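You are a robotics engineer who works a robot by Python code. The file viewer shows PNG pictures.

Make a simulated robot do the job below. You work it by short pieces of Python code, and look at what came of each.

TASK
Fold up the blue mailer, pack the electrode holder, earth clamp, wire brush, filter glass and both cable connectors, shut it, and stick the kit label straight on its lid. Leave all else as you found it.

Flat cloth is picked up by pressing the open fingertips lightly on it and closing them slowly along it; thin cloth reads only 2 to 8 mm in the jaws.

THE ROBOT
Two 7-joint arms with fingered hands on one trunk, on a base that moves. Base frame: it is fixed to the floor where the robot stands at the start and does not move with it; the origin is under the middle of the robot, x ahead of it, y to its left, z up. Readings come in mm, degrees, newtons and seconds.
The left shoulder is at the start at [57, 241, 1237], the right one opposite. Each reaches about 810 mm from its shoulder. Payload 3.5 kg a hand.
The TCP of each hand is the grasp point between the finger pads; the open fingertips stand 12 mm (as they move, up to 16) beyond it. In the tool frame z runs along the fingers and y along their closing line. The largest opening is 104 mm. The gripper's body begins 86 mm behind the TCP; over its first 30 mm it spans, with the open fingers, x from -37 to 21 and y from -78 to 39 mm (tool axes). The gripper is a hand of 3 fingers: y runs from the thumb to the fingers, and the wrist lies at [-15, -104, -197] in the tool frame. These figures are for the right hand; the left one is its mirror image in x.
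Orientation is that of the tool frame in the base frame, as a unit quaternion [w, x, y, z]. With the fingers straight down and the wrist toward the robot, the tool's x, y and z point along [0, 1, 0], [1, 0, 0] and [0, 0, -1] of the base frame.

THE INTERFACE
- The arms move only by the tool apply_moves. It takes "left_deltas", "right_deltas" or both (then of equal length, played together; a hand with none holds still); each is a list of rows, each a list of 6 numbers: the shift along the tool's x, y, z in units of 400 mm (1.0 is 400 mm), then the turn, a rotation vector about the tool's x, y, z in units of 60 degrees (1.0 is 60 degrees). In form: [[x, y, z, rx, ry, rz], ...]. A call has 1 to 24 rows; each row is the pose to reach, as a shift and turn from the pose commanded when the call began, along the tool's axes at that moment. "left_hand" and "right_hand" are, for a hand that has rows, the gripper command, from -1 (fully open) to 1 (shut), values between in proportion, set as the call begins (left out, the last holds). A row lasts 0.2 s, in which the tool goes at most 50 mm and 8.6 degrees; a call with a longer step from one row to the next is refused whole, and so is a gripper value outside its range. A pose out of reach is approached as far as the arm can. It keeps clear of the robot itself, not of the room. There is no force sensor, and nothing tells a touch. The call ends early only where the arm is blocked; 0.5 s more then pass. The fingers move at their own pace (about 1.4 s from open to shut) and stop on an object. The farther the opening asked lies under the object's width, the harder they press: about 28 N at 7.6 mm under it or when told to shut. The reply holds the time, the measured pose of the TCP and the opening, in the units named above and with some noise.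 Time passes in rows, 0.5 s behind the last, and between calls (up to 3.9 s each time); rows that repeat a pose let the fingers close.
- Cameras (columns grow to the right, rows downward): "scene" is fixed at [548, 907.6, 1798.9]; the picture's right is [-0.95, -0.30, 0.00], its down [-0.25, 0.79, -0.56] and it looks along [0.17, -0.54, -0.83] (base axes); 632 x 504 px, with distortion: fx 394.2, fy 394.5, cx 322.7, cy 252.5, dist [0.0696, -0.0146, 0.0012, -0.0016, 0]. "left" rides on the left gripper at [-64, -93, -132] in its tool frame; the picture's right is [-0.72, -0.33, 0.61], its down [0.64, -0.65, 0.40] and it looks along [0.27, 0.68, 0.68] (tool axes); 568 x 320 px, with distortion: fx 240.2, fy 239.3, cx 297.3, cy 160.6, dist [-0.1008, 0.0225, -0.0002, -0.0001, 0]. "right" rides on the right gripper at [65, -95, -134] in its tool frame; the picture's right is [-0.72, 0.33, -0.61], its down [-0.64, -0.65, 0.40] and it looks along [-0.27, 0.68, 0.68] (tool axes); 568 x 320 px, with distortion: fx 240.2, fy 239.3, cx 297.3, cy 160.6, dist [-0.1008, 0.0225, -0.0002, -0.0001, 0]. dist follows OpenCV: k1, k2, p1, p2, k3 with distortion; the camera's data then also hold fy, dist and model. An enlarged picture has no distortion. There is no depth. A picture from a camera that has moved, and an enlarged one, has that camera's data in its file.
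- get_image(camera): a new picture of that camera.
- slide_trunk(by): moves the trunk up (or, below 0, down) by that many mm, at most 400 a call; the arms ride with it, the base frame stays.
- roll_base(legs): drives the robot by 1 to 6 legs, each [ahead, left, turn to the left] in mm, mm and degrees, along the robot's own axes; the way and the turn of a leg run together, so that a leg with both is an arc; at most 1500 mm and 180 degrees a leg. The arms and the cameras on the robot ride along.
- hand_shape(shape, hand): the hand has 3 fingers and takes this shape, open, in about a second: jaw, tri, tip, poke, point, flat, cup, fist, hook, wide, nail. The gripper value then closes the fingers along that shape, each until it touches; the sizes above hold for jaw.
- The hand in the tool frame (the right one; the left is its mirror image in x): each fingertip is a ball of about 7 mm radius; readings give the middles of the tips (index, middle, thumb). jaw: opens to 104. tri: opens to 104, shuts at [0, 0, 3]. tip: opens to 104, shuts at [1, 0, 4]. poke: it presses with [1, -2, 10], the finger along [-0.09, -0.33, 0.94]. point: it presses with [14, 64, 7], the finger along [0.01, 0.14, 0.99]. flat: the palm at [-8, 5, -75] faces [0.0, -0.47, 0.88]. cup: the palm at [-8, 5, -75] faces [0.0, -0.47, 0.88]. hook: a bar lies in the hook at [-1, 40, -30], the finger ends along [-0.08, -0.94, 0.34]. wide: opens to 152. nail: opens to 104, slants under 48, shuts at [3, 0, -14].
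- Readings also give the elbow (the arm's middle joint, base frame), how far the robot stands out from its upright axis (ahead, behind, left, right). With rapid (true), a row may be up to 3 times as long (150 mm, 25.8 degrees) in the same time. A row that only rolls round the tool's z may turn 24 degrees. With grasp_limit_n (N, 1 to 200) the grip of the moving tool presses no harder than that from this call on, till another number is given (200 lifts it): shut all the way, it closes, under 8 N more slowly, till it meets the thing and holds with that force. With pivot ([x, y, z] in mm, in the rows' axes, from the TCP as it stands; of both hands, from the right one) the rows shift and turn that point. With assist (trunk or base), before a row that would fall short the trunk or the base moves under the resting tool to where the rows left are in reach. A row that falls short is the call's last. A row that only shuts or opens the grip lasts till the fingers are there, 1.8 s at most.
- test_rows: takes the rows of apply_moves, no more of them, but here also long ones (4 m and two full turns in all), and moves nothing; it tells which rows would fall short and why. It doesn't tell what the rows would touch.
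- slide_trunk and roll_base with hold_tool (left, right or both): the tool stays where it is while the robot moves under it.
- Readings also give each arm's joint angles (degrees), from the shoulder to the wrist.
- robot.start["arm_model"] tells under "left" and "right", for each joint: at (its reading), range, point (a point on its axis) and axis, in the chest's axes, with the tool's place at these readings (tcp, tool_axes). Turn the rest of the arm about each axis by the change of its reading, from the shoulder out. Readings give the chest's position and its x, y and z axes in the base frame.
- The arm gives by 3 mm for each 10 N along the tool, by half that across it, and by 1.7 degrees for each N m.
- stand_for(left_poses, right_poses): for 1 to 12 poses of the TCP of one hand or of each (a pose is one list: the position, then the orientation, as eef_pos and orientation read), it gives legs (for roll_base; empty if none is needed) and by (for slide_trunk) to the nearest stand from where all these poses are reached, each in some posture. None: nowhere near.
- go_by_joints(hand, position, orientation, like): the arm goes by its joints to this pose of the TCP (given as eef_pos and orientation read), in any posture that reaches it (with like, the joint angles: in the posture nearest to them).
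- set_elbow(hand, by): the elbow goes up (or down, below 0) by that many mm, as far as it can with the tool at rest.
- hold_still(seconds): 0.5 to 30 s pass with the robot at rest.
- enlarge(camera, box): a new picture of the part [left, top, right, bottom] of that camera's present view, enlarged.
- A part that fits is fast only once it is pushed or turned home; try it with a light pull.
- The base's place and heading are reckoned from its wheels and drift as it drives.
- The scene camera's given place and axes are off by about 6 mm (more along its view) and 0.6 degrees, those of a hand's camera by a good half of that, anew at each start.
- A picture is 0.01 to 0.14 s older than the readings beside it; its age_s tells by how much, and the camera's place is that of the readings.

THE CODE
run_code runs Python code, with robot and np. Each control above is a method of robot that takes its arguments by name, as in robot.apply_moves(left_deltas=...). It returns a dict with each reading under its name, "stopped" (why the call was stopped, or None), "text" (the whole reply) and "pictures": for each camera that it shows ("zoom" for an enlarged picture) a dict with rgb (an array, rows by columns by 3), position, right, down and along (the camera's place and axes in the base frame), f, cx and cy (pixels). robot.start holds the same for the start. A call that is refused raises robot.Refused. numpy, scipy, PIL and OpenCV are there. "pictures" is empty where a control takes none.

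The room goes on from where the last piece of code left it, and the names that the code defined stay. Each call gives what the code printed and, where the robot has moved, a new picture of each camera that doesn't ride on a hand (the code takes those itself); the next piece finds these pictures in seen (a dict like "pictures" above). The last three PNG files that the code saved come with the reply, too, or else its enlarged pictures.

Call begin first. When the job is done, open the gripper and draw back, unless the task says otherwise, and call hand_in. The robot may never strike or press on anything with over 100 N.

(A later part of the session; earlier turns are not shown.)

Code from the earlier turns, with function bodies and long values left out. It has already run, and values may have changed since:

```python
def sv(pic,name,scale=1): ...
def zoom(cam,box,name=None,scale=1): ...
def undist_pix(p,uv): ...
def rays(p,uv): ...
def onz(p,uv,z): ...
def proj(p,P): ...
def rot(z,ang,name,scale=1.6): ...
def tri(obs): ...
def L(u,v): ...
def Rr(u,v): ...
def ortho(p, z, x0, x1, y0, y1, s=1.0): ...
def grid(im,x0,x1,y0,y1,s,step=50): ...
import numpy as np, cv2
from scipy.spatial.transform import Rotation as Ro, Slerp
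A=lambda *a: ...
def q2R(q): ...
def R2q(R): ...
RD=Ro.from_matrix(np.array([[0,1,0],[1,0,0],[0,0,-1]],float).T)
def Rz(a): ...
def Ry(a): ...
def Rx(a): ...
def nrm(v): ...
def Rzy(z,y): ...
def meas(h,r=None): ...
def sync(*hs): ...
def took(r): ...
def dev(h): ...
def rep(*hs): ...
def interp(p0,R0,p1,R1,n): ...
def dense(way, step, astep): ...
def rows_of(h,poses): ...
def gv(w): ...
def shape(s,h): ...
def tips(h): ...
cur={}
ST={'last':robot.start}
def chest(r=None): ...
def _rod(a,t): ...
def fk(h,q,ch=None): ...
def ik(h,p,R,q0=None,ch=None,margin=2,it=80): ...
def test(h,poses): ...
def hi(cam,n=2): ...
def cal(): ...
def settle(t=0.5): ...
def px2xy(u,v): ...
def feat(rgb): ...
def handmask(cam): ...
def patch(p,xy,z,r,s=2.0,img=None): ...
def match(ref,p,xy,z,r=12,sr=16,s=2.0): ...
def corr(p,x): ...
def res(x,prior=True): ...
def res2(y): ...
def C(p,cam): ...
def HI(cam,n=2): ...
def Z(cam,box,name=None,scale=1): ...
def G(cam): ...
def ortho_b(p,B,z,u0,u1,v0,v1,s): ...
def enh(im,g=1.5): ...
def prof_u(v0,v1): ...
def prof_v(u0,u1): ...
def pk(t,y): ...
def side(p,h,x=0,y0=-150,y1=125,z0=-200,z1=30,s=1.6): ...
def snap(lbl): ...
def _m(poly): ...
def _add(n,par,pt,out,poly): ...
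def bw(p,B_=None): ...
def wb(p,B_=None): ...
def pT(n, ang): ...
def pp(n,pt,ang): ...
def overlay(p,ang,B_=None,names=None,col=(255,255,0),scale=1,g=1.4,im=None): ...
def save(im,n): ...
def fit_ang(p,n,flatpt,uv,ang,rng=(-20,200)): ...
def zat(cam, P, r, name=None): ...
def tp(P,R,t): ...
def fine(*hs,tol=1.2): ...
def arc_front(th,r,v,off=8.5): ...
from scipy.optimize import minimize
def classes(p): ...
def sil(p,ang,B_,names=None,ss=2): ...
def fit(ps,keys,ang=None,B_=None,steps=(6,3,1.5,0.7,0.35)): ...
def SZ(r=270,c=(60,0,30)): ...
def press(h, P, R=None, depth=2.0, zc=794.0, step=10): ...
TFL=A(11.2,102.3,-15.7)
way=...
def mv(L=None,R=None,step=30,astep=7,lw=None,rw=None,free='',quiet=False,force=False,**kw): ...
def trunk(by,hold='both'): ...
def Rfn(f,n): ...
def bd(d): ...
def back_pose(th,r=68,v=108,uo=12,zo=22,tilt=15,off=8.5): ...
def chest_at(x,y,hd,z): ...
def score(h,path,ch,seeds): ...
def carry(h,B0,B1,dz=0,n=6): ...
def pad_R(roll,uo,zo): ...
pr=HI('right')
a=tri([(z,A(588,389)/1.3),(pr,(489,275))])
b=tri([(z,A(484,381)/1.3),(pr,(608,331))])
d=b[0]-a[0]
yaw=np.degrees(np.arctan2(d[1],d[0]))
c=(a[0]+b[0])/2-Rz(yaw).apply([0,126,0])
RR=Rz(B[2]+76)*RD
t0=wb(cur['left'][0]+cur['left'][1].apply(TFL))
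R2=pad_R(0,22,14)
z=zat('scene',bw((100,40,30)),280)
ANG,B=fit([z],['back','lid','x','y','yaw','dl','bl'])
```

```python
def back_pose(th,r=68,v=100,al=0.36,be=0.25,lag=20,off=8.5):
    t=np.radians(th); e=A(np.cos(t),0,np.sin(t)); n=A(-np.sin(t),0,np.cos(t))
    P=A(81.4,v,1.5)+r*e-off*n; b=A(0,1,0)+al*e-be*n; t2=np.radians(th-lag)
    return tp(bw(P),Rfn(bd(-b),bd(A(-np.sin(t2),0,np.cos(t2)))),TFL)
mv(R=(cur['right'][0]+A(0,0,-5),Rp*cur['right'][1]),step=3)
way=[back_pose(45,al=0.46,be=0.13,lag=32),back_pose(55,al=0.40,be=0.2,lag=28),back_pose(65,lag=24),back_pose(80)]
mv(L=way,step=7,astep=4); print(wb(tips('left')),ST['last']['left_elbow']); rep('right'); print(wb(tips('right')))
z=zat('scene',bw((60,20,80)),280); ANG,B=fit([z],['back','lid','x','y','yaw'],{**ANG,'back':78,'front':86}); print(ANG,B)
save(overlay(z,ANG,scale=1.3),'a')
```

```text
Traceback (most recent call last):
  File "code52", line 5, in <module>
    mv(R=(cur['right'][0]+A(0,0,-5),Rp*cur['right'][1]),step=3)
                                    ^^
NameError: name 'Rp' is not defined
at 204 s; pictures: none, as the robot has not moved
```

```python
def fingers_down(R,deg):
    # tilt about the tool's x so that the finger side (+y) goes deeper
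    return R*Ro.from_rotvec([np.radians(deg),0,0])
print((fingers_down(cur['right'][1],2)).apply([0,84,-14]),cur['right'][1].apply([0,84,-14]))
mv(R=(cur['right'][0]+A(0,0,-4),fingers_down(cur['right'][1],2)),step=3)
way=[back_pose(45,al=0.46,be=0.13,lag=32),back_pose(55,al=0.40,be=0.2,lag=28),back_pose(65,lag=24),back_pose(80)]
mv(L=way,step=7,astep=4); print(wb(tips('left')),ST['last']['left_elbow']); rep('right'); print(wb(tips('right')))
z=zat('scene',bw((60,20,80)),280); ANG,B=fit([z],['back','lid','x','y','yaw'],{**ANG,'back':78,'front':86}); print(ANG,B)
save(overlay(z,ANG,scale=1.3),'a')
```

```text
[-3.3 84.4 11.1] [-3.3 83.9 14. ]
R pos [620.7 -22.4 775.3] dev [ 5.1  1.9 10.3] ang [ 2.5 -0.7 -0.5] w 151.7 j [ 86  33 -75 108  87 -63 -23]
L pos [668.5 158.4 915.5] dev [-0.1  0.7 -0.9] ang [ 0.4 -0.7  0.2] w 96.0 j [ 62  33 -24  72 125 -98  50]
[[119.7 101.9  86.1]
 [107.2  99.8  63.4]
 [138.  131.4 125.4]] [478.3, 396.2, 863.4]
R pos [621.  -20.9 775.1] dev [ 5.4  3.4 10.1] ang [ 2.7 -0.6  0.3] w 151.8 j [ 86  32 -74 108  87 -63 -23]
[[-16.2  86.   11.5]
 [  2.2  85.6  10.4]
 [-41.5 -78.    9. ]]
{'front': 86.0, 'back': 72.0, 'lid': -0.3, 'dl': 1.7, 'bl': -1.1} [649.2, -16.15, 13.7]
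at 209 s; pictures: scene, a.png
```

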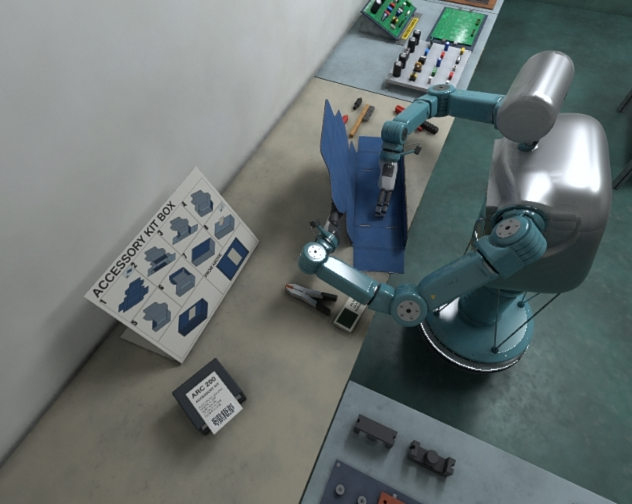

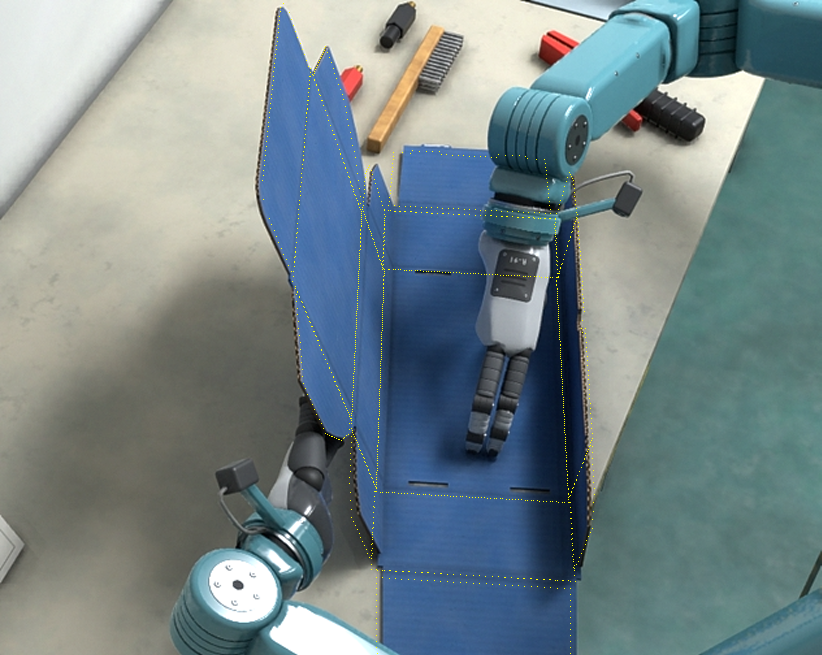

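```python
B=[647.5,-18.5,13.6]
mv(L=[back_pose(t) for t in (90,101)],step=7,astep=4); print(wb(tips('left'))); rep('right')
z=zat('scene',bw((40,20,100)),280); save(overlay(z,{**ANG,'back':98},scale=1.3),'a')
mv(L=[back_pose(t) for t in (90,78,66,56)],step=8,astep=5); print(wb(tips('left')),ST['last']['left_elbow'])
z=zat('scene',bw((60,20,80)),280); ANG,B=fit([z],['back','lid','x','y','yaw'],{**ANG,'back':60}); print(ANG,B)
save(overlay(z,ANG,scale=1.3),'b')
```

```text
L pos [625.  149.6 900.6] dev [ 1.6  1.9 -0.1] ang [-0.1 -0.7  0. ] w 96.0 j [ 54  39 -20  92 118 -91  42]
[[ 88.1 102.2  95.1]
 [ 82.1 100.6  70.4]
 [ 91.4 131.9 138.2]]
R pos [619.6 -18.6 775.1] dev [ 4.   5.7 10.1] ang [ 2.8 -0.6  0.3] w 151.9 j [ 86  32 -74 108  87 -63 -23]
L pos [723.2 173.7 911.9] dev [-0.8  1.7 -0.4] ang [ 0.  -0.2 -0.2] w 96.0 j [  71   25  -27   42  130 -108   58]
[[149.6 102.5  63.6]
 [129.9 100.6  48.6]
 [182.8 131.9  91.6]] [514.5, 354.0, 879.7]
{'front': 86.0, 'back': 54.0, 'lid': -0.3, 'dl': 1.7, 'bl': -1.1} [651.65, -11.0, 13.6]
at 216 s; pictures: scene, a.png, b.png
```

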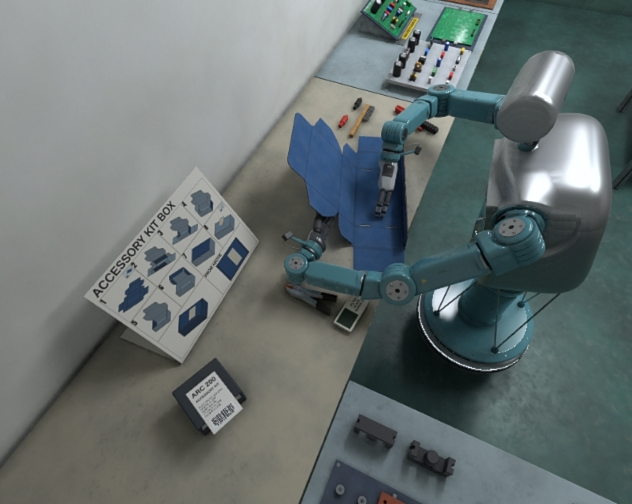

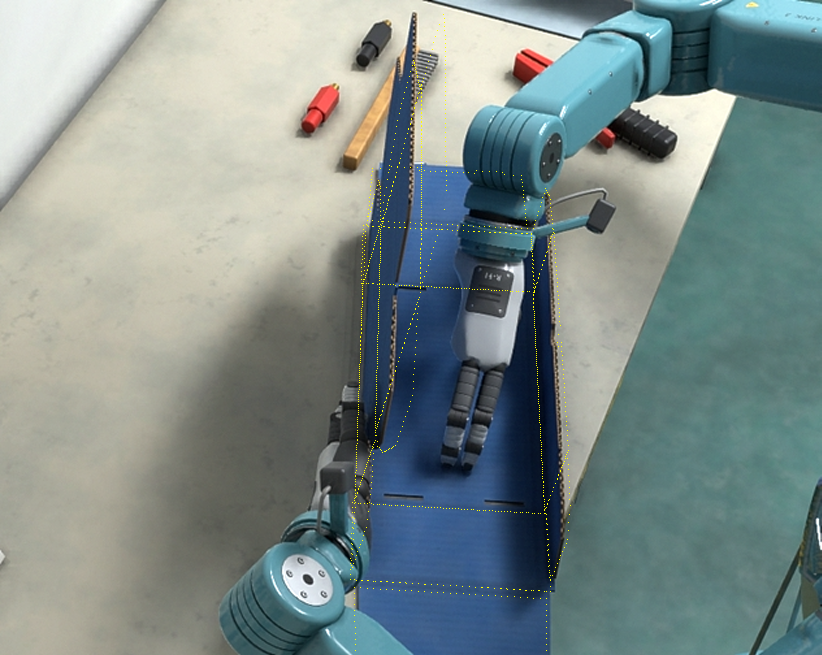

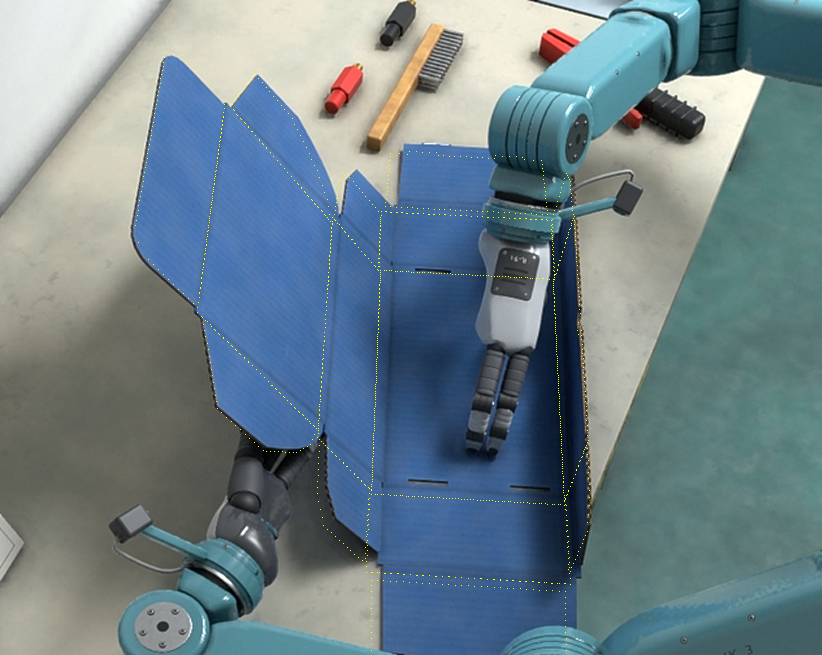

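```python
lib7=r'''
from scipy.ndimage import map_coordinates
SLOTS=[(43.3,126.9),(-43.3,126.9),(43.3,-126.9),(-43.3,-126.9)]
def fitslots(p,B0=None,which=(0,1,2,3),rng=14):
    B0=np.array(B if B0 is None else B0,float); f=p['rgb'].astype(np.float32); bl=cv2.GaussianBlur(np.log(np.clip(f[...,2]-f[...,0],0,None)+8),(0,0),0.6)
    inn=np.array([(a,b) for a in np.linspace(-15.5,15.5,9) for b in(-1.2,0,1.2)])
    out=np.array([(a,b) for a in np.linspace(-15,15,7) for b in(-4.5,4.5)]+[(a,b) for a in(-19.5,19.5) for b in(-1.2,0,1.2)])
    pts=np.concatenate([np.c_[np.r_[inn,out]+SLOTS[k],np.full(len(inn)+len(out),2.5)] for k in which])
    def sc(b):
        uv=proj(p,bw(pts,b)); v=map_coordinates(bl,[uv[:,1],uv[:,0]],order=1,mode='nearest').reshape(len(which),-1)
        return np.minimum(v[:,len(inn):len(inn)+14:2].mean(1),v[:,len(inn)+1:len(inn)+14:2].mean(1))*0.6+0.4*v[:,len(inn)+14:].mean(1)-v[:,:len(inn)].mean(1)
    c=[(sc(B0+[dx,dy,da]).clip(0).sum(),dx,dy,da) for dx in np.arange(-rng,rng+1,3.5) for dy in np.arange(-rng,rng+1,2) for da in(-4,-3,-2,-1,0,1,2,3,4)]
    b=B0+max(c)[1:]
    r=minimize(lambda x:-sc(b+x*[1,1,.4]).clip(0).sum(),np.zeros(3),method='Nelder-Mead',options=dict(initial_simplex=np.r_[[np.zeros(3)],np.eye(3)*1.5],xatol=.05,fatol=1e-4))
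    b=b+r.x*[1,1,.4]; print('slots',b.round(2).tolist(),sc(b).round(2).tolist()); return [round(float(v),2) for v in b]
'''
open('lib7.py','w').write(lib7); exec(lib7)
B=fitslots(z,[647,-18,13.6],which=(0,1,2))
ANG,_=fit([z],['back','lid','front'],{**ANG,'back':57,'dl':0,'bl':0}); print(ANG)
mv(R=(meas('right')[0]+A(0,0,20),RR),step=5); sync('right')
mv(R=(cur['right'][0]+A(0,0,95),None),step=20,free='r')
RH=Rz(B[2]+15)*RD
mv(R=[(bw((-10,-150,125)),Rz(B[2]+50)*RD),(bw((0,-258,100)),RH)],rw=88,free='r'); print(ST['last']['right_fingertips'])
z=zat('scene',bw((60,-40,80)),300); B=fitslots(z); ANG,_=fit([z],['back','lid','front']); print(ANG)
save(overlay(z,ANG,scale=1.3),'b')
```

```text
slots [643.13, -20.82, 13.07] [0.8799999952316284, 0.75, 0.49000000953674316]
{'front': 95.7, 'back': 50.6, 'lid': -0.3, 'dl': 0.0, 'bl': 0.0}
R pos [624.1 -18.  798.1] dev [4.3 0.4 3. ] ang [-0.1 -0.   0.4] w 151.5 j [ 89  31 -73 107  90 -67 -22]
R pos [624.3 -17.2 890.2] dev [ 0.2  0.8 -2.9] ang [0. 0. 0.] w 151.4 j [ 99  29 -68 106  98 -74 -17]
R pos [ 700.8 -274.7  881.5] dev [-0.7 -2.6  1.5] ang [ 0.4  0.  -0.2] w 127.1 j [ 94  68 -63 115  80 -69  19]
[[6.0, 70.8, -3.9], [-11.4, 71.0, -2.8], [0.1, -71.2, -5.4]]
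slots [643.39, -23.09, 13.3] [0.800000011920929, 0.6700000166893005, 0.44999998807907104, 0.41999998688697815]
{'front': 95.4, 'back': 50.6, 'lid': -1.4, 'dl': 0.0, 'bl': 0.0}
at 222 s; pictures: scene, b.png
```

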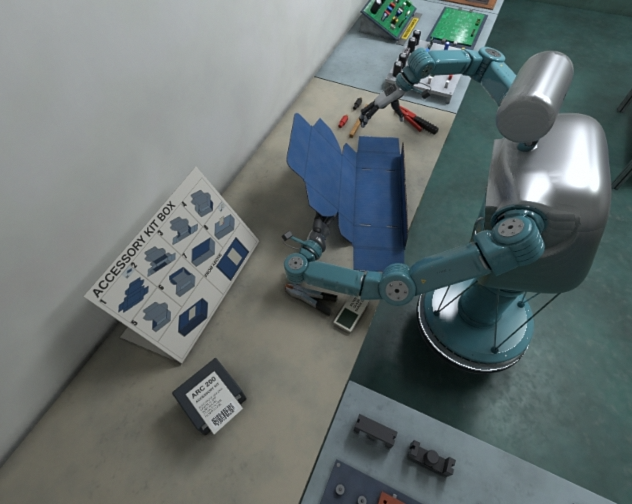

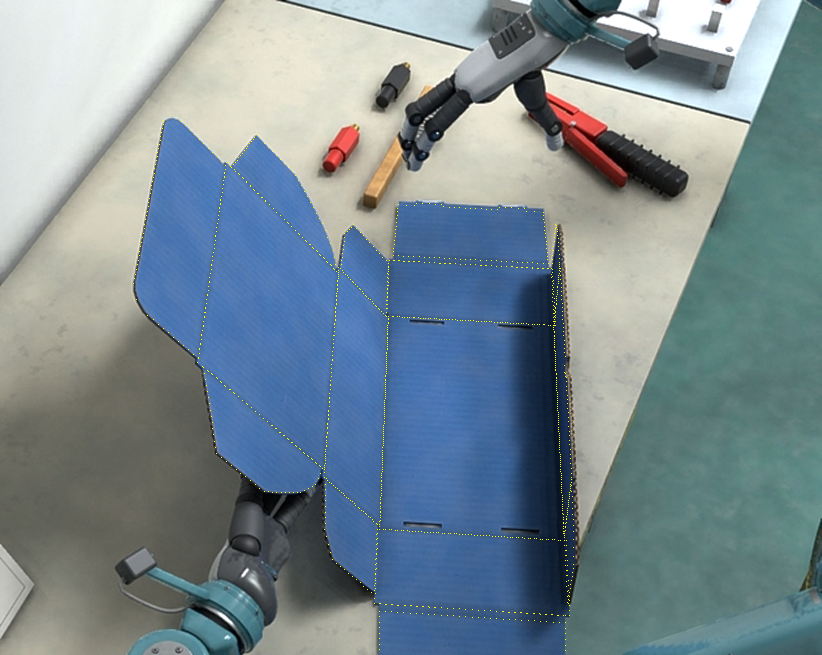

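```python
RH=Rz(B[2]+15)*RD
mv(R=(bw((0,-258,18)),RH),step=15,quiet=True); sync('right'); mv(R=(bw((0,-258,12)),RH),quiet=True); sync('right')
mv(R=(bw((0,-258,-5)),fingers_down(RH,2.2)),step=4); print(wb(tips('right')))
mv(L=[back_pose(t) for t in (56,70,85,100,110,120)],step=7,astep=4); print(wb(tips('left')),ST['last']['left_elbow']); rep('right')
z=zat('scene',bw((20,-20,100)),300); B=fitslots(z,which=(0,1)); ANG,_=fit([z],['back','lid'],{**ANG,'back':112,'front':93}); print(ANG)
save(overlay(z,ANG,scale=1.3),'b'); save(overlay(HI('right'),ANG),'a')
```

```text
R pos [ 702.9 -274.1  785. ] dev [ 0.2  0.1 10. ] ang [ 0.9 -2.1 -0.3] w 128.8 j [ 83  68 -70 115  69 -56  20]
[[  67.1 -234.2    9. ]
 [  73.  -250.1    9.9]
 [ -68.7 -275.9   10.3]]
L pos [586.  136.5 871.2] dev [ 0.2  1.4 -1.6] ang [-0.2  0.1  0. ] w 96.0 j [ 44  43 -16 109 110 -83  33]
[[ 55.8 102.1  88.8]
 [ 60.1 100.2  63.4]
 [ 44.9 131.3 132.4]] [401.1, 438.2, 838.9]
R pos [ 703.7 -272.9  785.2] dev [ 1.   1.3 10.2] ang [ 1.3 -2.5 -0. ] w 129.7 j [ 83  68 -70 115  69 -55  20]
slots [659.24, -34.71, 8.88] [0.05000000074505806, 0.2800000011920929]
{'front': 93.0, 'back': 108.2, 'lid': 0.9, 'dl': 0.0, 'bl': 0.0}
at 231 s; pictures: scene, b.png, a.png
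```

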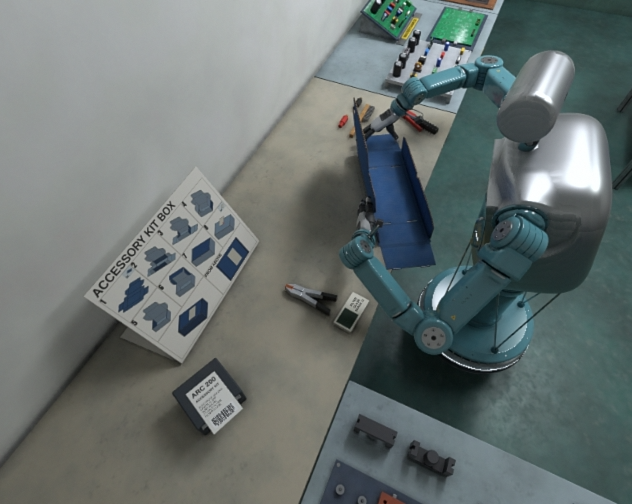

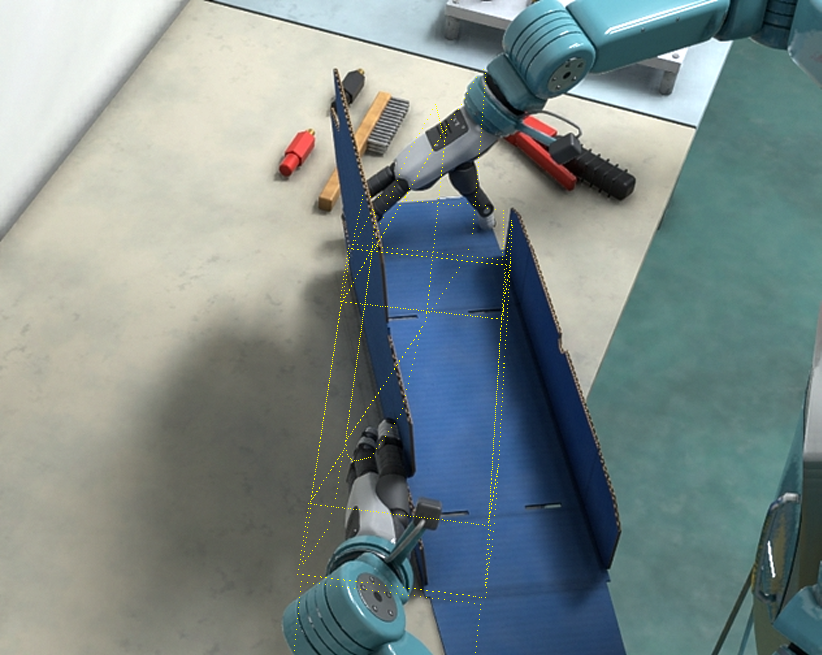

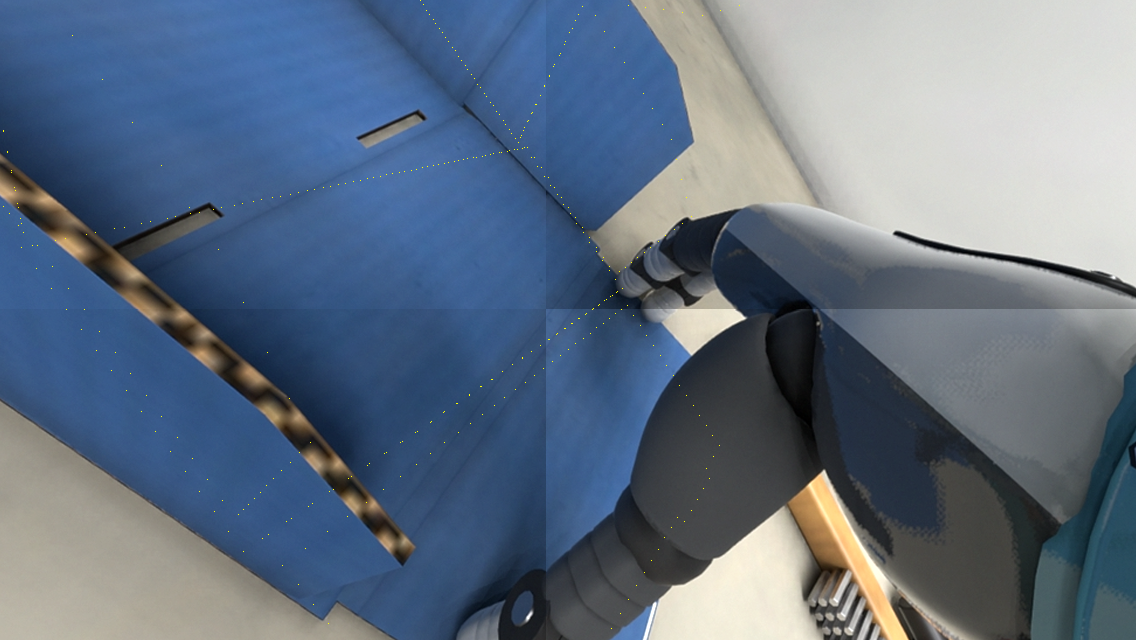

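```python
P=onz(z,np.array([(543,507),(484,311),(402,317)])/1.3,783); print(P)
d=P[0]-P[1]; yaw=np.degrees(np.arctan2(-d[0],d[1])); c=(P[0]+P[1])/2+Rz(yaw).apply([43.3,0,0])
B=fitslots(z,[c[0],c[1],yaw],which=(1,2,3),rng=6)
ANG,_=fit([z],['back','lid'],{**ANG,'back':88,'lid':0}); print(ANG)
print(wb(tips('left')),wb(tips('right')))
print([bw(p).round() for p in [(-81,134,0),(-81,-134,0),(81,134,0),(0,0,0)]])
save(overlay(z,ANG,scale=1.3),'b')
```

```text
[[ 514.3   50.4  783. ]
 [ 617.8 -183.3  783. ]
 [ 695.2 -149.5  783. ]]
slots [605.97, -50.55, 23.73] [0.49000000953674316, 0.46000000834465027, 0.41999998688697815]
{'front': 93.0, 'back': 77.0, 'lid': 3.8, 'dl': 0.0, 'bl': 0.0}
[[118.7 100.4  88.8]
 [122.5  97.8  63.4]
 [113.2 131.1 132.4]] [[  70.8 -232.    11.2]
 [  71.4 -248.1   10. ]
 [ -72.4 -248.8   10.5]]
[array([478.,  40., 780.]), array([ 586., -206.,  780.]), array([626., 105., 780.]), array([606., -51., 780.])]
at 231 s; pictures: b.png
```

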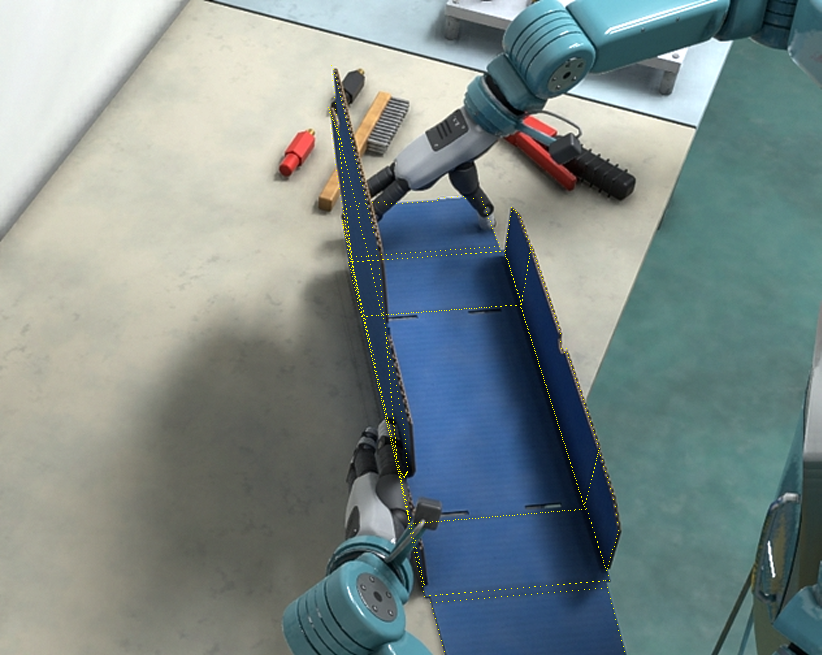

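```python
mv(L=[back_pose(t) for t in (75,62)],step=8,astep=5); print(wb(tips('left')))
mv(R=(meas('right')[0]+A(0,0,20),RH),step=5); sync('right')
mv(R=(cur['right'][0]+A(0,0,100),None),step=20,free='r')
z=zat('scene',bw((40,-20,80)),300); B=fitslots(z,rng=7); ANG,_=fit([z],['back','lid'],{**ANG,'back':55,'lid':0}); print(ANG)
RR=Rz(B[2]+78)*RD
mv(R=[(bw((-20,-140,125)),Rz(B[2]+45)*RD),(bw((-30,25,115)),RR)],rw=104,free='r')
mv(R=(bw((-30,25,18)),RR),step=15,quiet=True); sync('right'); mv(R=(bw((-30,25,4)),RR),quiet=True); sync('right'); print(wb(tips('right')))
mv(R=(bw((-30,25,-16)),fingers_down(RR,3.5)),step=4); print(wb(tips('right')))
z=zat('scene',bw((40,-20,80)),300); B=fitslots(z,rng=7); save(overlay(z,ANG,scale=1.3),'b')
```

```text
L pos [633.5 147.9 912.8] dev [-1.6  3.  -2.7] ang [ 0.1  0.  -0. ] w 96.0 j [ 42  39 -18  93 132 -80  67]
[[142.8 104.3  67.9]
 [124.1 102.5  51.2]
 [173.5 133.7 101.3]]
R pos [ 701.8 -274.9  805. ] dev [-2.1 -0.7 -0.7] ang [-0.   0.2 -0.3] w 129.4 j [ 85  68 -68 115  72 -59  20]
R pos [ 703.4 -278.3  903.1] dev [ 1.6 -3.4 -1.9] ang [ 0.  -0.   0.2] w 129.4 j [ 97  67 -63 113  82 -72  17]
slots [600.87, -52.79, 23.4] [0.8299999833106995, 0.5199999809265137, 0.47999998927116394, 0.4399999976158142]
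{'front': 93.0, 'back': 58.5, 'lid': -8.0, 'dl': 0.0, 'bl': 0.0}
R pos [562.2 -37.7 896.8] dev [-1.2  4.1  1.8] ang [0.1 0.  0.1] w 150.9 j [ 98  34 -66 118 104 -75 -19]
[[-17.5 106.6  19.5]
 [ -1.3 103.1  18.5]
 [-46.7 -58.3  19.7]]
R pos [564.8 -40.7 775.2] dev [ 1.4  1.1 11.2] ang [ 3.4 -0.2 -0.1] w 152.1 j [ 85  37 -75 119  89 -65 -26]
[[-16.9 107.4   9.9]
 [  0.1 104.7  10.9]
 [-46.1 -56.9  10.1]]
slots [600.17, -52.73, 23.37] [0.8100000023841858, 0.5099999904632568, 0.4399999976158142, -0.009999999776482582]
at 245 s; pictures: scene, b.png
```

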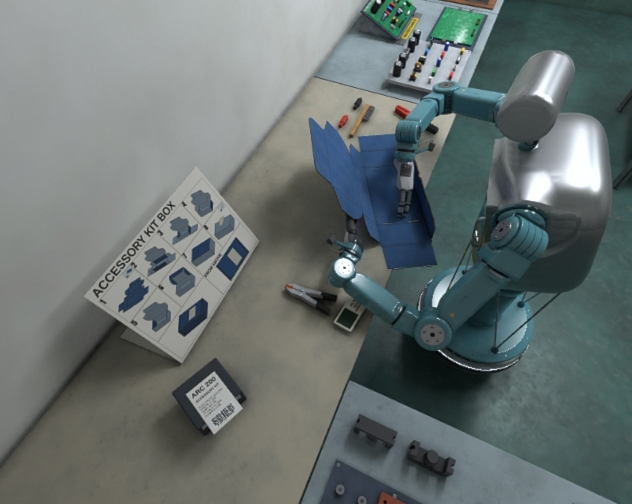

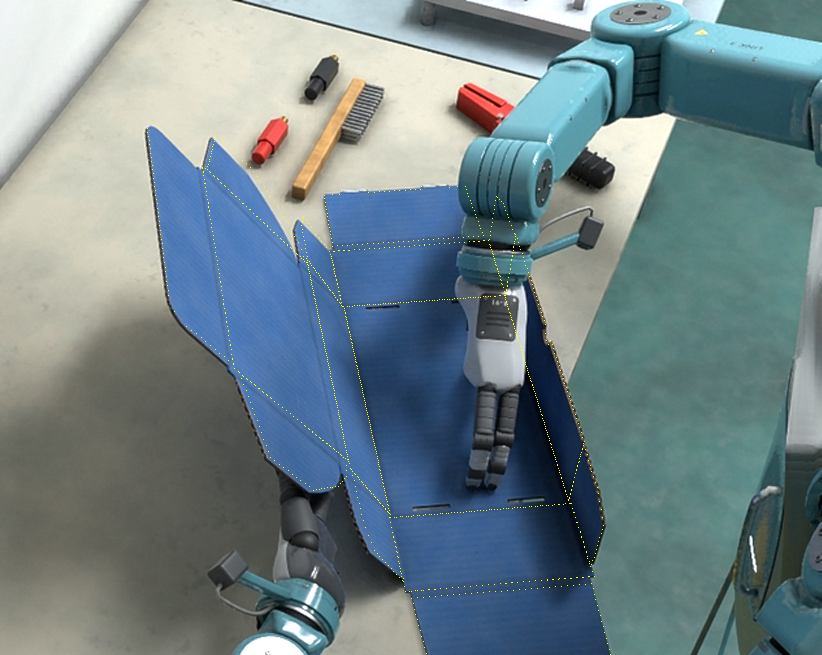

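```python
def back_pose2(th,r=64,v=98,off=8.5):
    t=np.radians(th); e=A(np.cos(t),0,np.sin(t)); n=A(-np.sin(t),0,np.cos(t))
    P=A(81.4,v,1.5)+r*e-off*n
    b=A(np.interp(th,[60,90,135],[0.40,0.28,0.2]),1,np.interp(th,[60,90,135],[0.2,0.36,0.4])); t2=np.radians(np.interp(th,[60,90,135],[36,60,72]))
    return tp(bw(P),Rfn(bd(-b),bd(A(-np.sin(t2),0,np.cos(t2)))),TFL)
mv(L=[back_pose2(t) for t in (66,80,95,108,118)],step=6,astep=4); print(wb(tips('left')),ST['last']['left_elbow']); rep('right')
z=zat('scene',bw((20,0,100)),280); B1=fitslots(z,which=(1,),rng=7); ANG,_=fit([z],['back','lid'],{**ANG,'back':108,'lid':0}); print(ANG)
save(overlay(z,ANG,scale=1.3),'b')
```

```text
L pos [543.1 100.9 905.3] dev [-0.5  1.9 -1.6] ang [ 0.2 -0.7  0.4] w 0.0 j [ 32  47 -14 123 116 -67  63]
[[ 72.9 100.2  83.5]
 [ 65.5  99.3  59.1]
 [ 85.1 129.6 127.4]] [354.3, 454.9, 831.3]
R pos [564.9 -39.6 775.6] dev [ 1.5  2.2 11.6] ang [ 4.  -0.3 -0. ] w 152.1 j [ 84  38 -74 119  89 -65 -26]
slots [600.26, -52.29, 23.48] [0.5]
{'front': 93.0, 'back': 106.0, 'lid': 5.0, 'dl': 0.0, 'bl': 0.0}
at 250 s; pictures: scene, b.png
```

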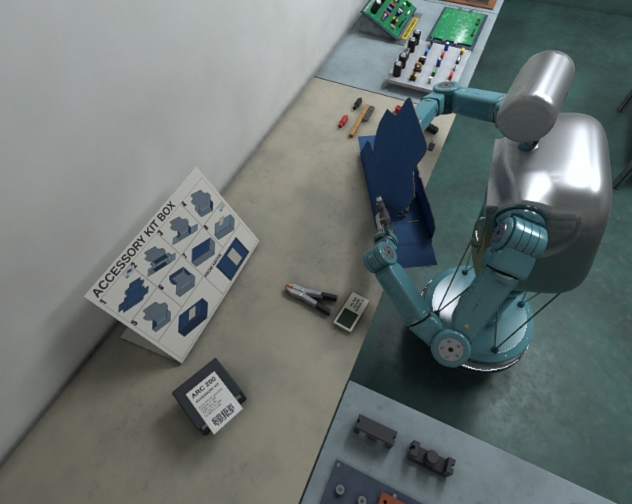

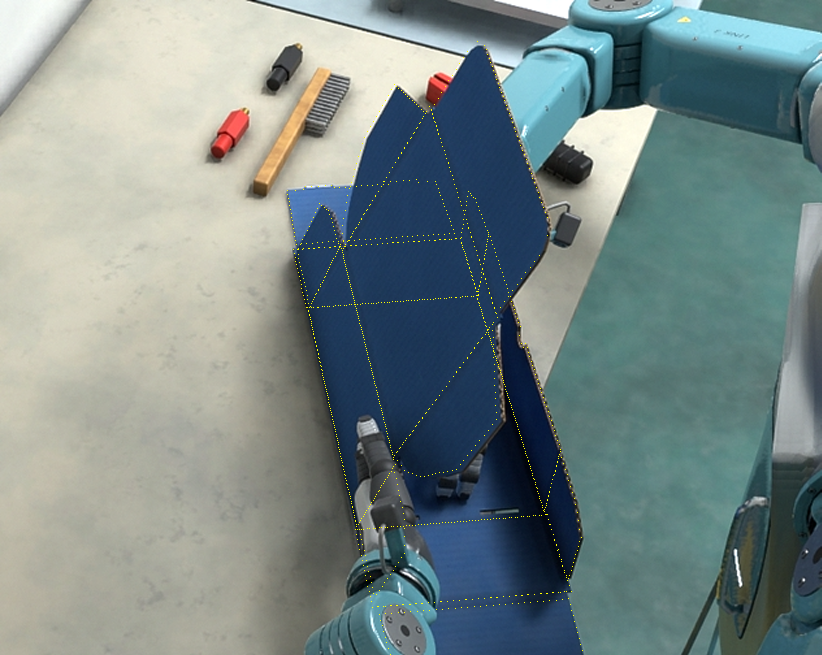

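```python
mv(L=[back_pose2(t) for t in (128,138,146)],step=5,astep=4); print(wb(tips('left')),ST['last']['left_elbow']); rep('right')
t=wb(tips('left'))[1]; print('ang',np.degrees(np.arctan2(t[2]-1.5,t[0]-81.4)+np.arcsin(8.5/np.hypot(t[2]-1.5,t[0]-81.4))))
z=zat('scene',bw((0,0,100)),280); ANG,_=fit([z],['lid','back'],{**ANG,'back':132,'lid':-25}); print(ANG)
save(overlay(z,ANG,scale=1.3),'a')
mv(L=[back_pose2(t) for t in (130,115,100,85,72)],step=8,astep=5); print(wb(tips('left')))
z=zat('scene',bw((20,0,100)),280); B=fitslots(z,which=(1,),rng=7); ANG,_=fit([z],['back','lid'],{**ANG,'back':85,'lid':-8}); print(ANG)
save(overlay(z,ANG,scale=1.3),'b')
```

```text
L pos [517.2  89.7 888.7] dev [1.8 2.7 3.7] ang [ 0.  -2.8  1.3] w 0.0 j [ 25  48 -12 130 111 -63  60]
[[ 49.9 100.7  75.5]
 [ 51.9  96.3  53.2]
 [ 56.7 130.9 120. ]] [327.4, 460.0, 827.9]
R pos [564.7 -39.2 775.6] dev [ 1.3  2.6 11.6] ang [ 4.  -0.3 -0. ] w 152.1 j [ 84  38 -74 119  89 -65 -26]
ang 127.92431992045081
{'front': 93.0, 'back': 132.0, 'lid': -29.1, 'dl': 0.0, 'bl': 0.0}
L pos [613.7 132.5 916.9] dev [-1.3  2.2 -1.5] ang [-0.1 -0.2 -0. ] w 0.0 j [ 40  41 -17 101 129 -76  69]
[[129.3 100.4  74.4]
 [112.2  98.9  55.1]
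 [157.4 130.  110.1]]
slots [600.4, -51.82, 23.65] [0.5600000023841858]
{'front': 93.0, 'back': 92.0, 'lid': -9.1, 'dl': 0.0, 'bl': 0.0}
at 257 s; pictures: scene, a.png, b.png
```

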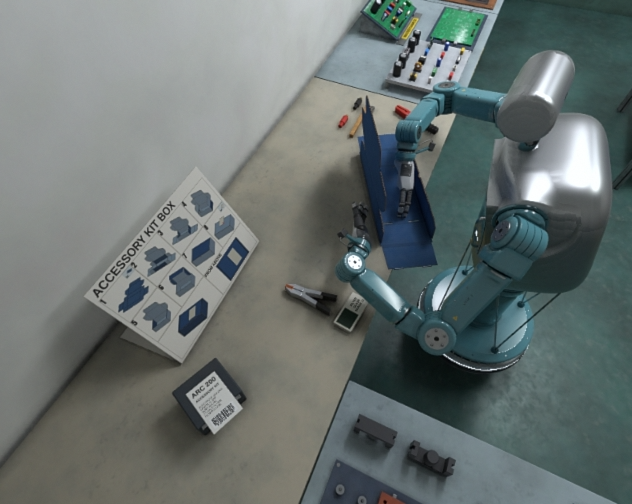

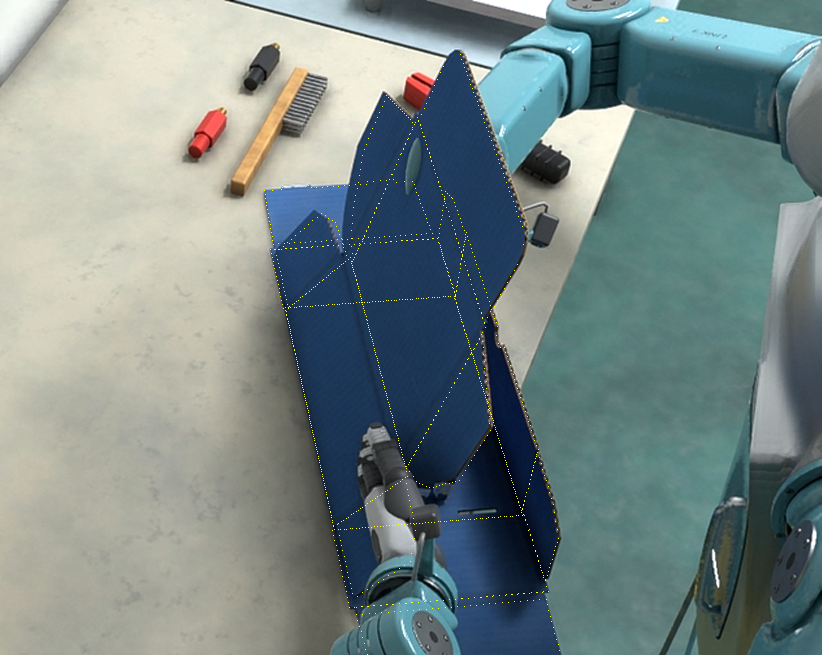

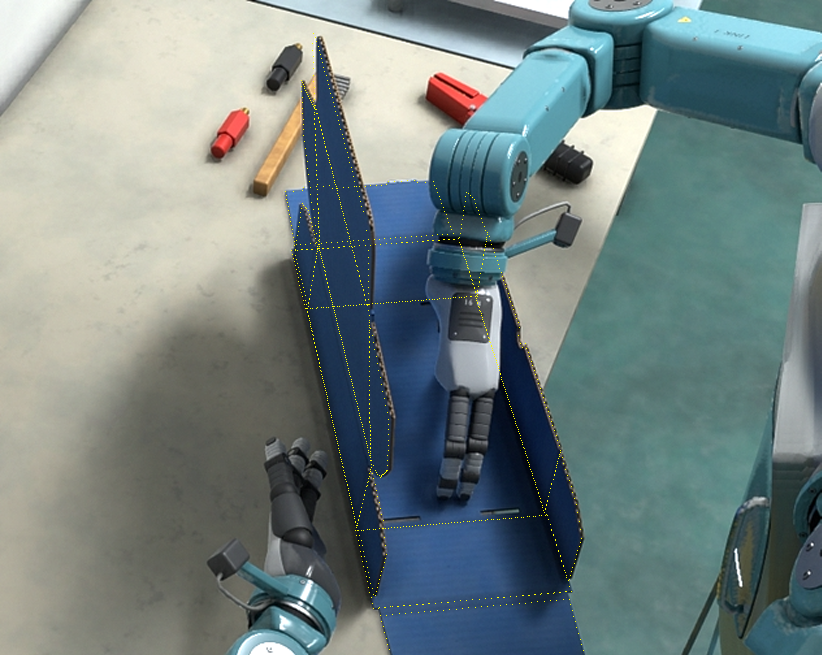

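```python
mv(L=(cur['left'][0]+bd([20,110,70]),None),step=20,free='l')
mv(R=(meas('right')[0]+A(0,0,20),RR),step=5); sync('right')
mv(R=(cur['right'][0]+A(0,0,100),None),step=20,free='r')
trunk(150); sync()
mv(L=(A(600,340,960),Rz(-50)*Ry(-15)*RD),free='l')
shape('point','left'); shape('jaw','right')
mv(R=(bw((-78,-30,130)),Rz(B[2])*RD),rw=50,free='r')
z=zat('scene',bw((20,0,100)),280); B=fitslots(z,which=(1,),rng=5); ANG,_=fit([z],['back','lid','front']); print(ANG)
save(overlay(z,ANG,scale=1.3),'b')
```

```text
L pos [587.2 239.  989. ] dev [-2.  -0.1  0.6] ang [ 0.2 -0.4  0.1] w 0.0 j [ 36  55  -2 100 143 -87  72]
R pos [565.4 -38.7 793.9] dev [ 0.9  0.6 -1.7] ang [-0.2  0.1  0.3] w 151.1 j [ 87  37 -73 119  92 -68 -25]
R pos [566.8 -40.4 894. ] dev [ 1.4 -1.7  0.1] ang [0. 0. 0.] w 151.1 j [ 98  35 -66 118 104 -76 -20]
L pos [589.6 240.8 987. ] dev [ 2.4  1.8 -2. ] ang [-0.3  0.1  0.1] w 0.0 j [ 34  41 -17  69 131 -97  48]
R pos [566.7 -41.4 892.1] dev [-0.1 -1.  -1.9] ang [0. 0. 0.] w 151.1 j [ 76  33 -78 102  94 -64 -40]
chest [198.4, -0.9, 1184.5] pitch 8.4
L pos [597.1 339.7 961.2] dev [-2.9 -0.3  1.2] ang [ 0.1  0.3 -0.1] w 0.0 j [ 11  57  13 112  93 -72 -36]
R pos [ 541.  -109.6  911. ] dev [0. 1. 1.] ang [ 0.4 -0.2 -0.2] w 49.9 j [ 67  46 -75 139  36 -84  64]
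slots [602.32, -50.72, 24.79] [0.5299999713897705]
{'front': 94.4, 'back': 94.2, 'lid': -11.3, 'dl': 0.0, 'bl': 0.0}
at 275 s; pictures: scene, b.png
```

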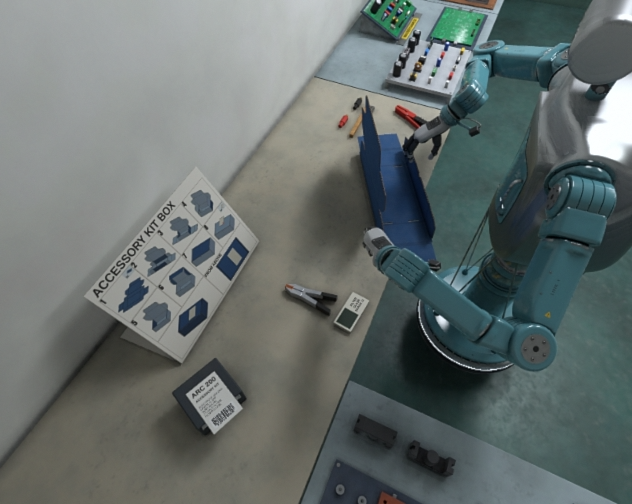

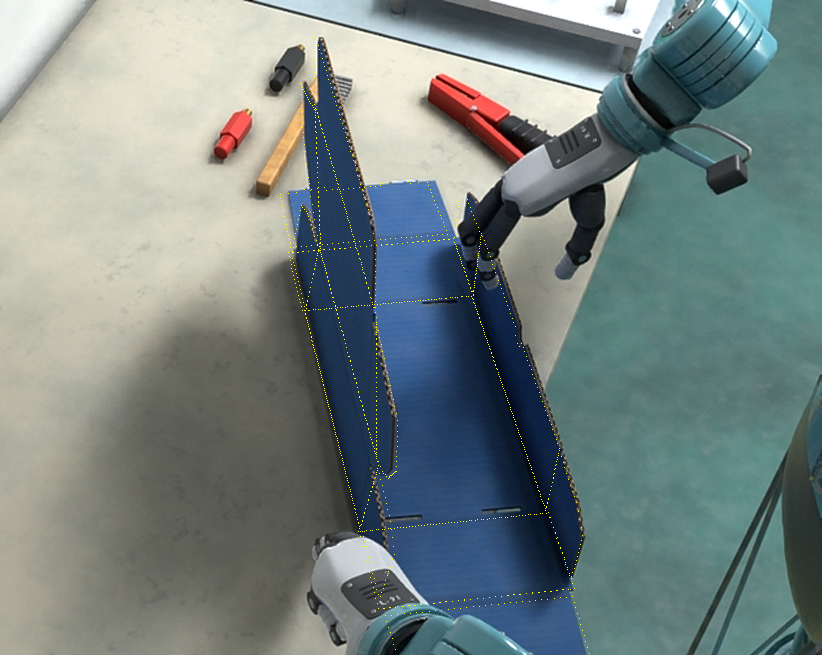

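```python
B=fitslots(z,[600.3,-52,23.5],which=(1,3),rng=4)
mv(R=(bw((-78,-30,50)),Rz(B[2])*RD),step=15); fine('right'); print(wb(tips('right')))
mv(rw=0,quiet=True); print(wb(tips('right')))
Bt=[648,0,-3]
mv(R=carry('right',B,Bt,dz=1),step=8,astep=2)
z=zat('scene',bw((20,0,100),Bt),280); B=fitslots(z,[648,0,0]); ANG,_=fit([z],['back','lid','front']); print(ANG)
save(overlay(z,ANG,scale=1.3),'b')
```

```text
slots [600.57, -52.96, 23.7] [0.5099999904632568, 0.5]
R pos [ 541.5 -110.8  829. ] dev [ 0.3  1.  -1. ] ang [-0.1 -0.2 -0. ] w 49.9 j [ 56  46 -80 132  22 -74  62]
[[ -46.1  -25.3   47.2]
 [ -46.6  -42.8   47. ]
 [-111.5  -31.9   48.9]]
[[-75.3 -26.4  47.5]
 [-74.1 -42.4  48.9]
 [-88.1 -30.5  49.8]]
R pos [566.3 -25.8 830.3] dev [-2.2  0.1 -0.7] ang [-0.4  0.3  0.2] w 0.0 j [  56   18  -80  116   14 -102   84]
slots [643.59, 5.4, 0.68] [0.7400000095367432, 0.05999999865889549, 0.44999998807907104, 0.4399999976158142]
{'front': 97.4, 'back': 97.7, 'lid': -19.2, 'dl': 0.0, 'bl': 0.0}
at 285 s; pictures: scene, b.png
```

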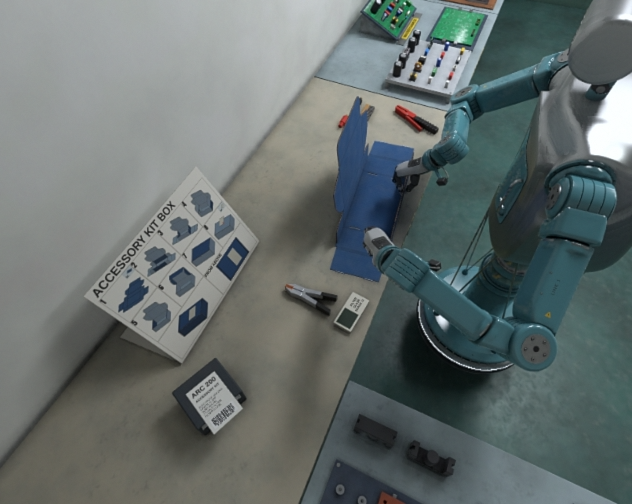

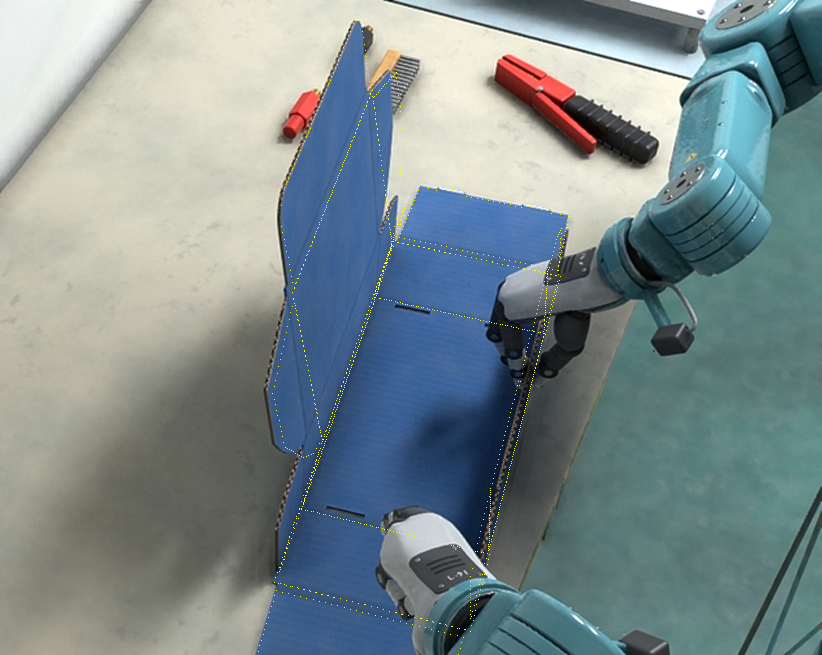

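```python
lib8=r'''
EDGE={'front':[((-162.6,-128),(-162.6,-12)),((-162.6,12),(-162.6,128))],'tuck':[((398.5,-98),(398.5,98))]}
for s,sg in(('l',1),('r',-1)):
    EDGE['f'+s]=[((-160,133*sg),(-157,183*sg)),((-157,183*sg),(-145,207*sg))]
    EDGE['b'+s]=[((160,133*sg),(157,183*sg)),((157,183*sg),(145,207*sg))]
    EDGE['d'+s]=[((290.3,194.5*sg),(315.6,123*sg)),((233.3,194.5*sg),(290.3,194.5*sg))]
    EDGE['i'+s]=[((-76,301*sg),(76,301*sg))]
def brown(p):
    f=cv2.GaussianBlur(p['rgb'],(0,0),1.0).astype(np.float32)+3; s=f.sum(2)
    b=(f[...,0]-f[...,2])/s; L=np.log(s); tex=np.sqrt(np.clip(cv2.GaussianBlur(L*L,(0,0),1.5)-cv2.GaussianBlur(L,(0,0),1.5)**2,0,None))
    return cv2.GaussianBlur(np.clip((b+0.12)/0.22,0,1.3)*np.clip(tex/0.15,0,1),(0,0),0.8)
def scan(ps,key,edges,ang=None,rng=15,step=0.5):
    ang=dict(ANG if ang is None else ang); a0=ang.get(key,0); out=[]
    bs=[brown(p) for p in ps]
    for a in np.arange(a0-rng,a0+rng+.01,step):
        sc=0
        for n in edges:
            Q=np.concatenate([np.linspace([*e0,0],[*e1,0],max(4,int(np.hypot(e1[0]-e0[0],e1[1]-e0[1])/2))) for e0,e1 in EDGE[n]])
            W=bw(pp(n,Q,{**ang,key:a}))
            for p,b in zip(ps,bs):
                uv=proj(p,W); sc+=map_coordinates(b,[uv[:,1],uv[:,0]],order=1).mean()
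        out.append((sc/len(edges),a))
    s,a=max(out); print(key,round(a,1),'score',round(s,2)); return float(a)
def hold(h,u=-10,v=0,yaw=80,depth=10,tilt=2.5,over=120):
    sg=1 if h=='right' else -1; k='R' if h=='right' else 'L'; R=Rz(B[2]+sg*yaw)*RD
    mv(**{k:(bw((u,v,over)),R)},quiet=True); sync(h)
    if ST['last'][h+'_shape']!='wide': shape('wide',h)
    mv(**{k[0].lower()+'w':104},quiet=True)
    mv(**{k:(bw((u,v,18)),R)},step=15,quiet=True); sync(h); mv(**{k:(bw((u,v,4)),R)},quiet=True); sync(h)
    mv(**{k:(bw((u,v,-4-depth)),fingers_down(R,tilt))},step=4); print(wb(tips(h)).round().tolist())
def unhold(h,up=110):
    k='R' if h=='right' else 'L'
    mv(**{k:(meas(h)[0]+A(0,0,14),meas(h)[1])},step=6,quiet=True); sync(h); mv(**{k:(cur[h][0]+A(0,0,up),None)},step=20,quiet=True); sync(h)
'''
open('lib8.py','w').write(lib8); exec(lib8)
mv(rw=45,quiet=True); mv(R=(cur['right'][0]+A(0,0,75),None),step=15,free='r',quiet=True)
mv(L=(A(600,400,960),None),free='l',quiet=True)
z=zat('scene',bw((20,0,100)),250); B=fitslots(z,rng=5)
ANG={'front':93,'back':92,'lid':-10}
ANG['front']=scan([z],'front',['front']); ANG['back']=scan([z],'back',['bl','br']); ANG['lid']=scan([z],'lid',['dl','dr','tuck'])
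save(overlay(z,ANG,scale=1.3),'b')
hold('right',u=-5,v=-45,yaw=80)
```

```text
slots [644.73, 5.99, 0.58] [0.949999988079071, 0.8500000238418579, 0.5899999737739563, 0.5799999833106995]
front 92.5 score 0.41
back 87.5 score 0.5
lid -5.5 score 0.56
R pos [642.4 -39.4 774.3] dev [ 2.2 -0.3  8.3] ang [ 2.4 -0.9 -0.7] w 151.8 j [ 62  25 -74  80  79 -52 -37]
[[6.0, 37.0, 8.0], [24.0, 36.0, 9.0], [-20.0, -128.0, 11.0]]
at 297 s; pictures: scene, b.png
```

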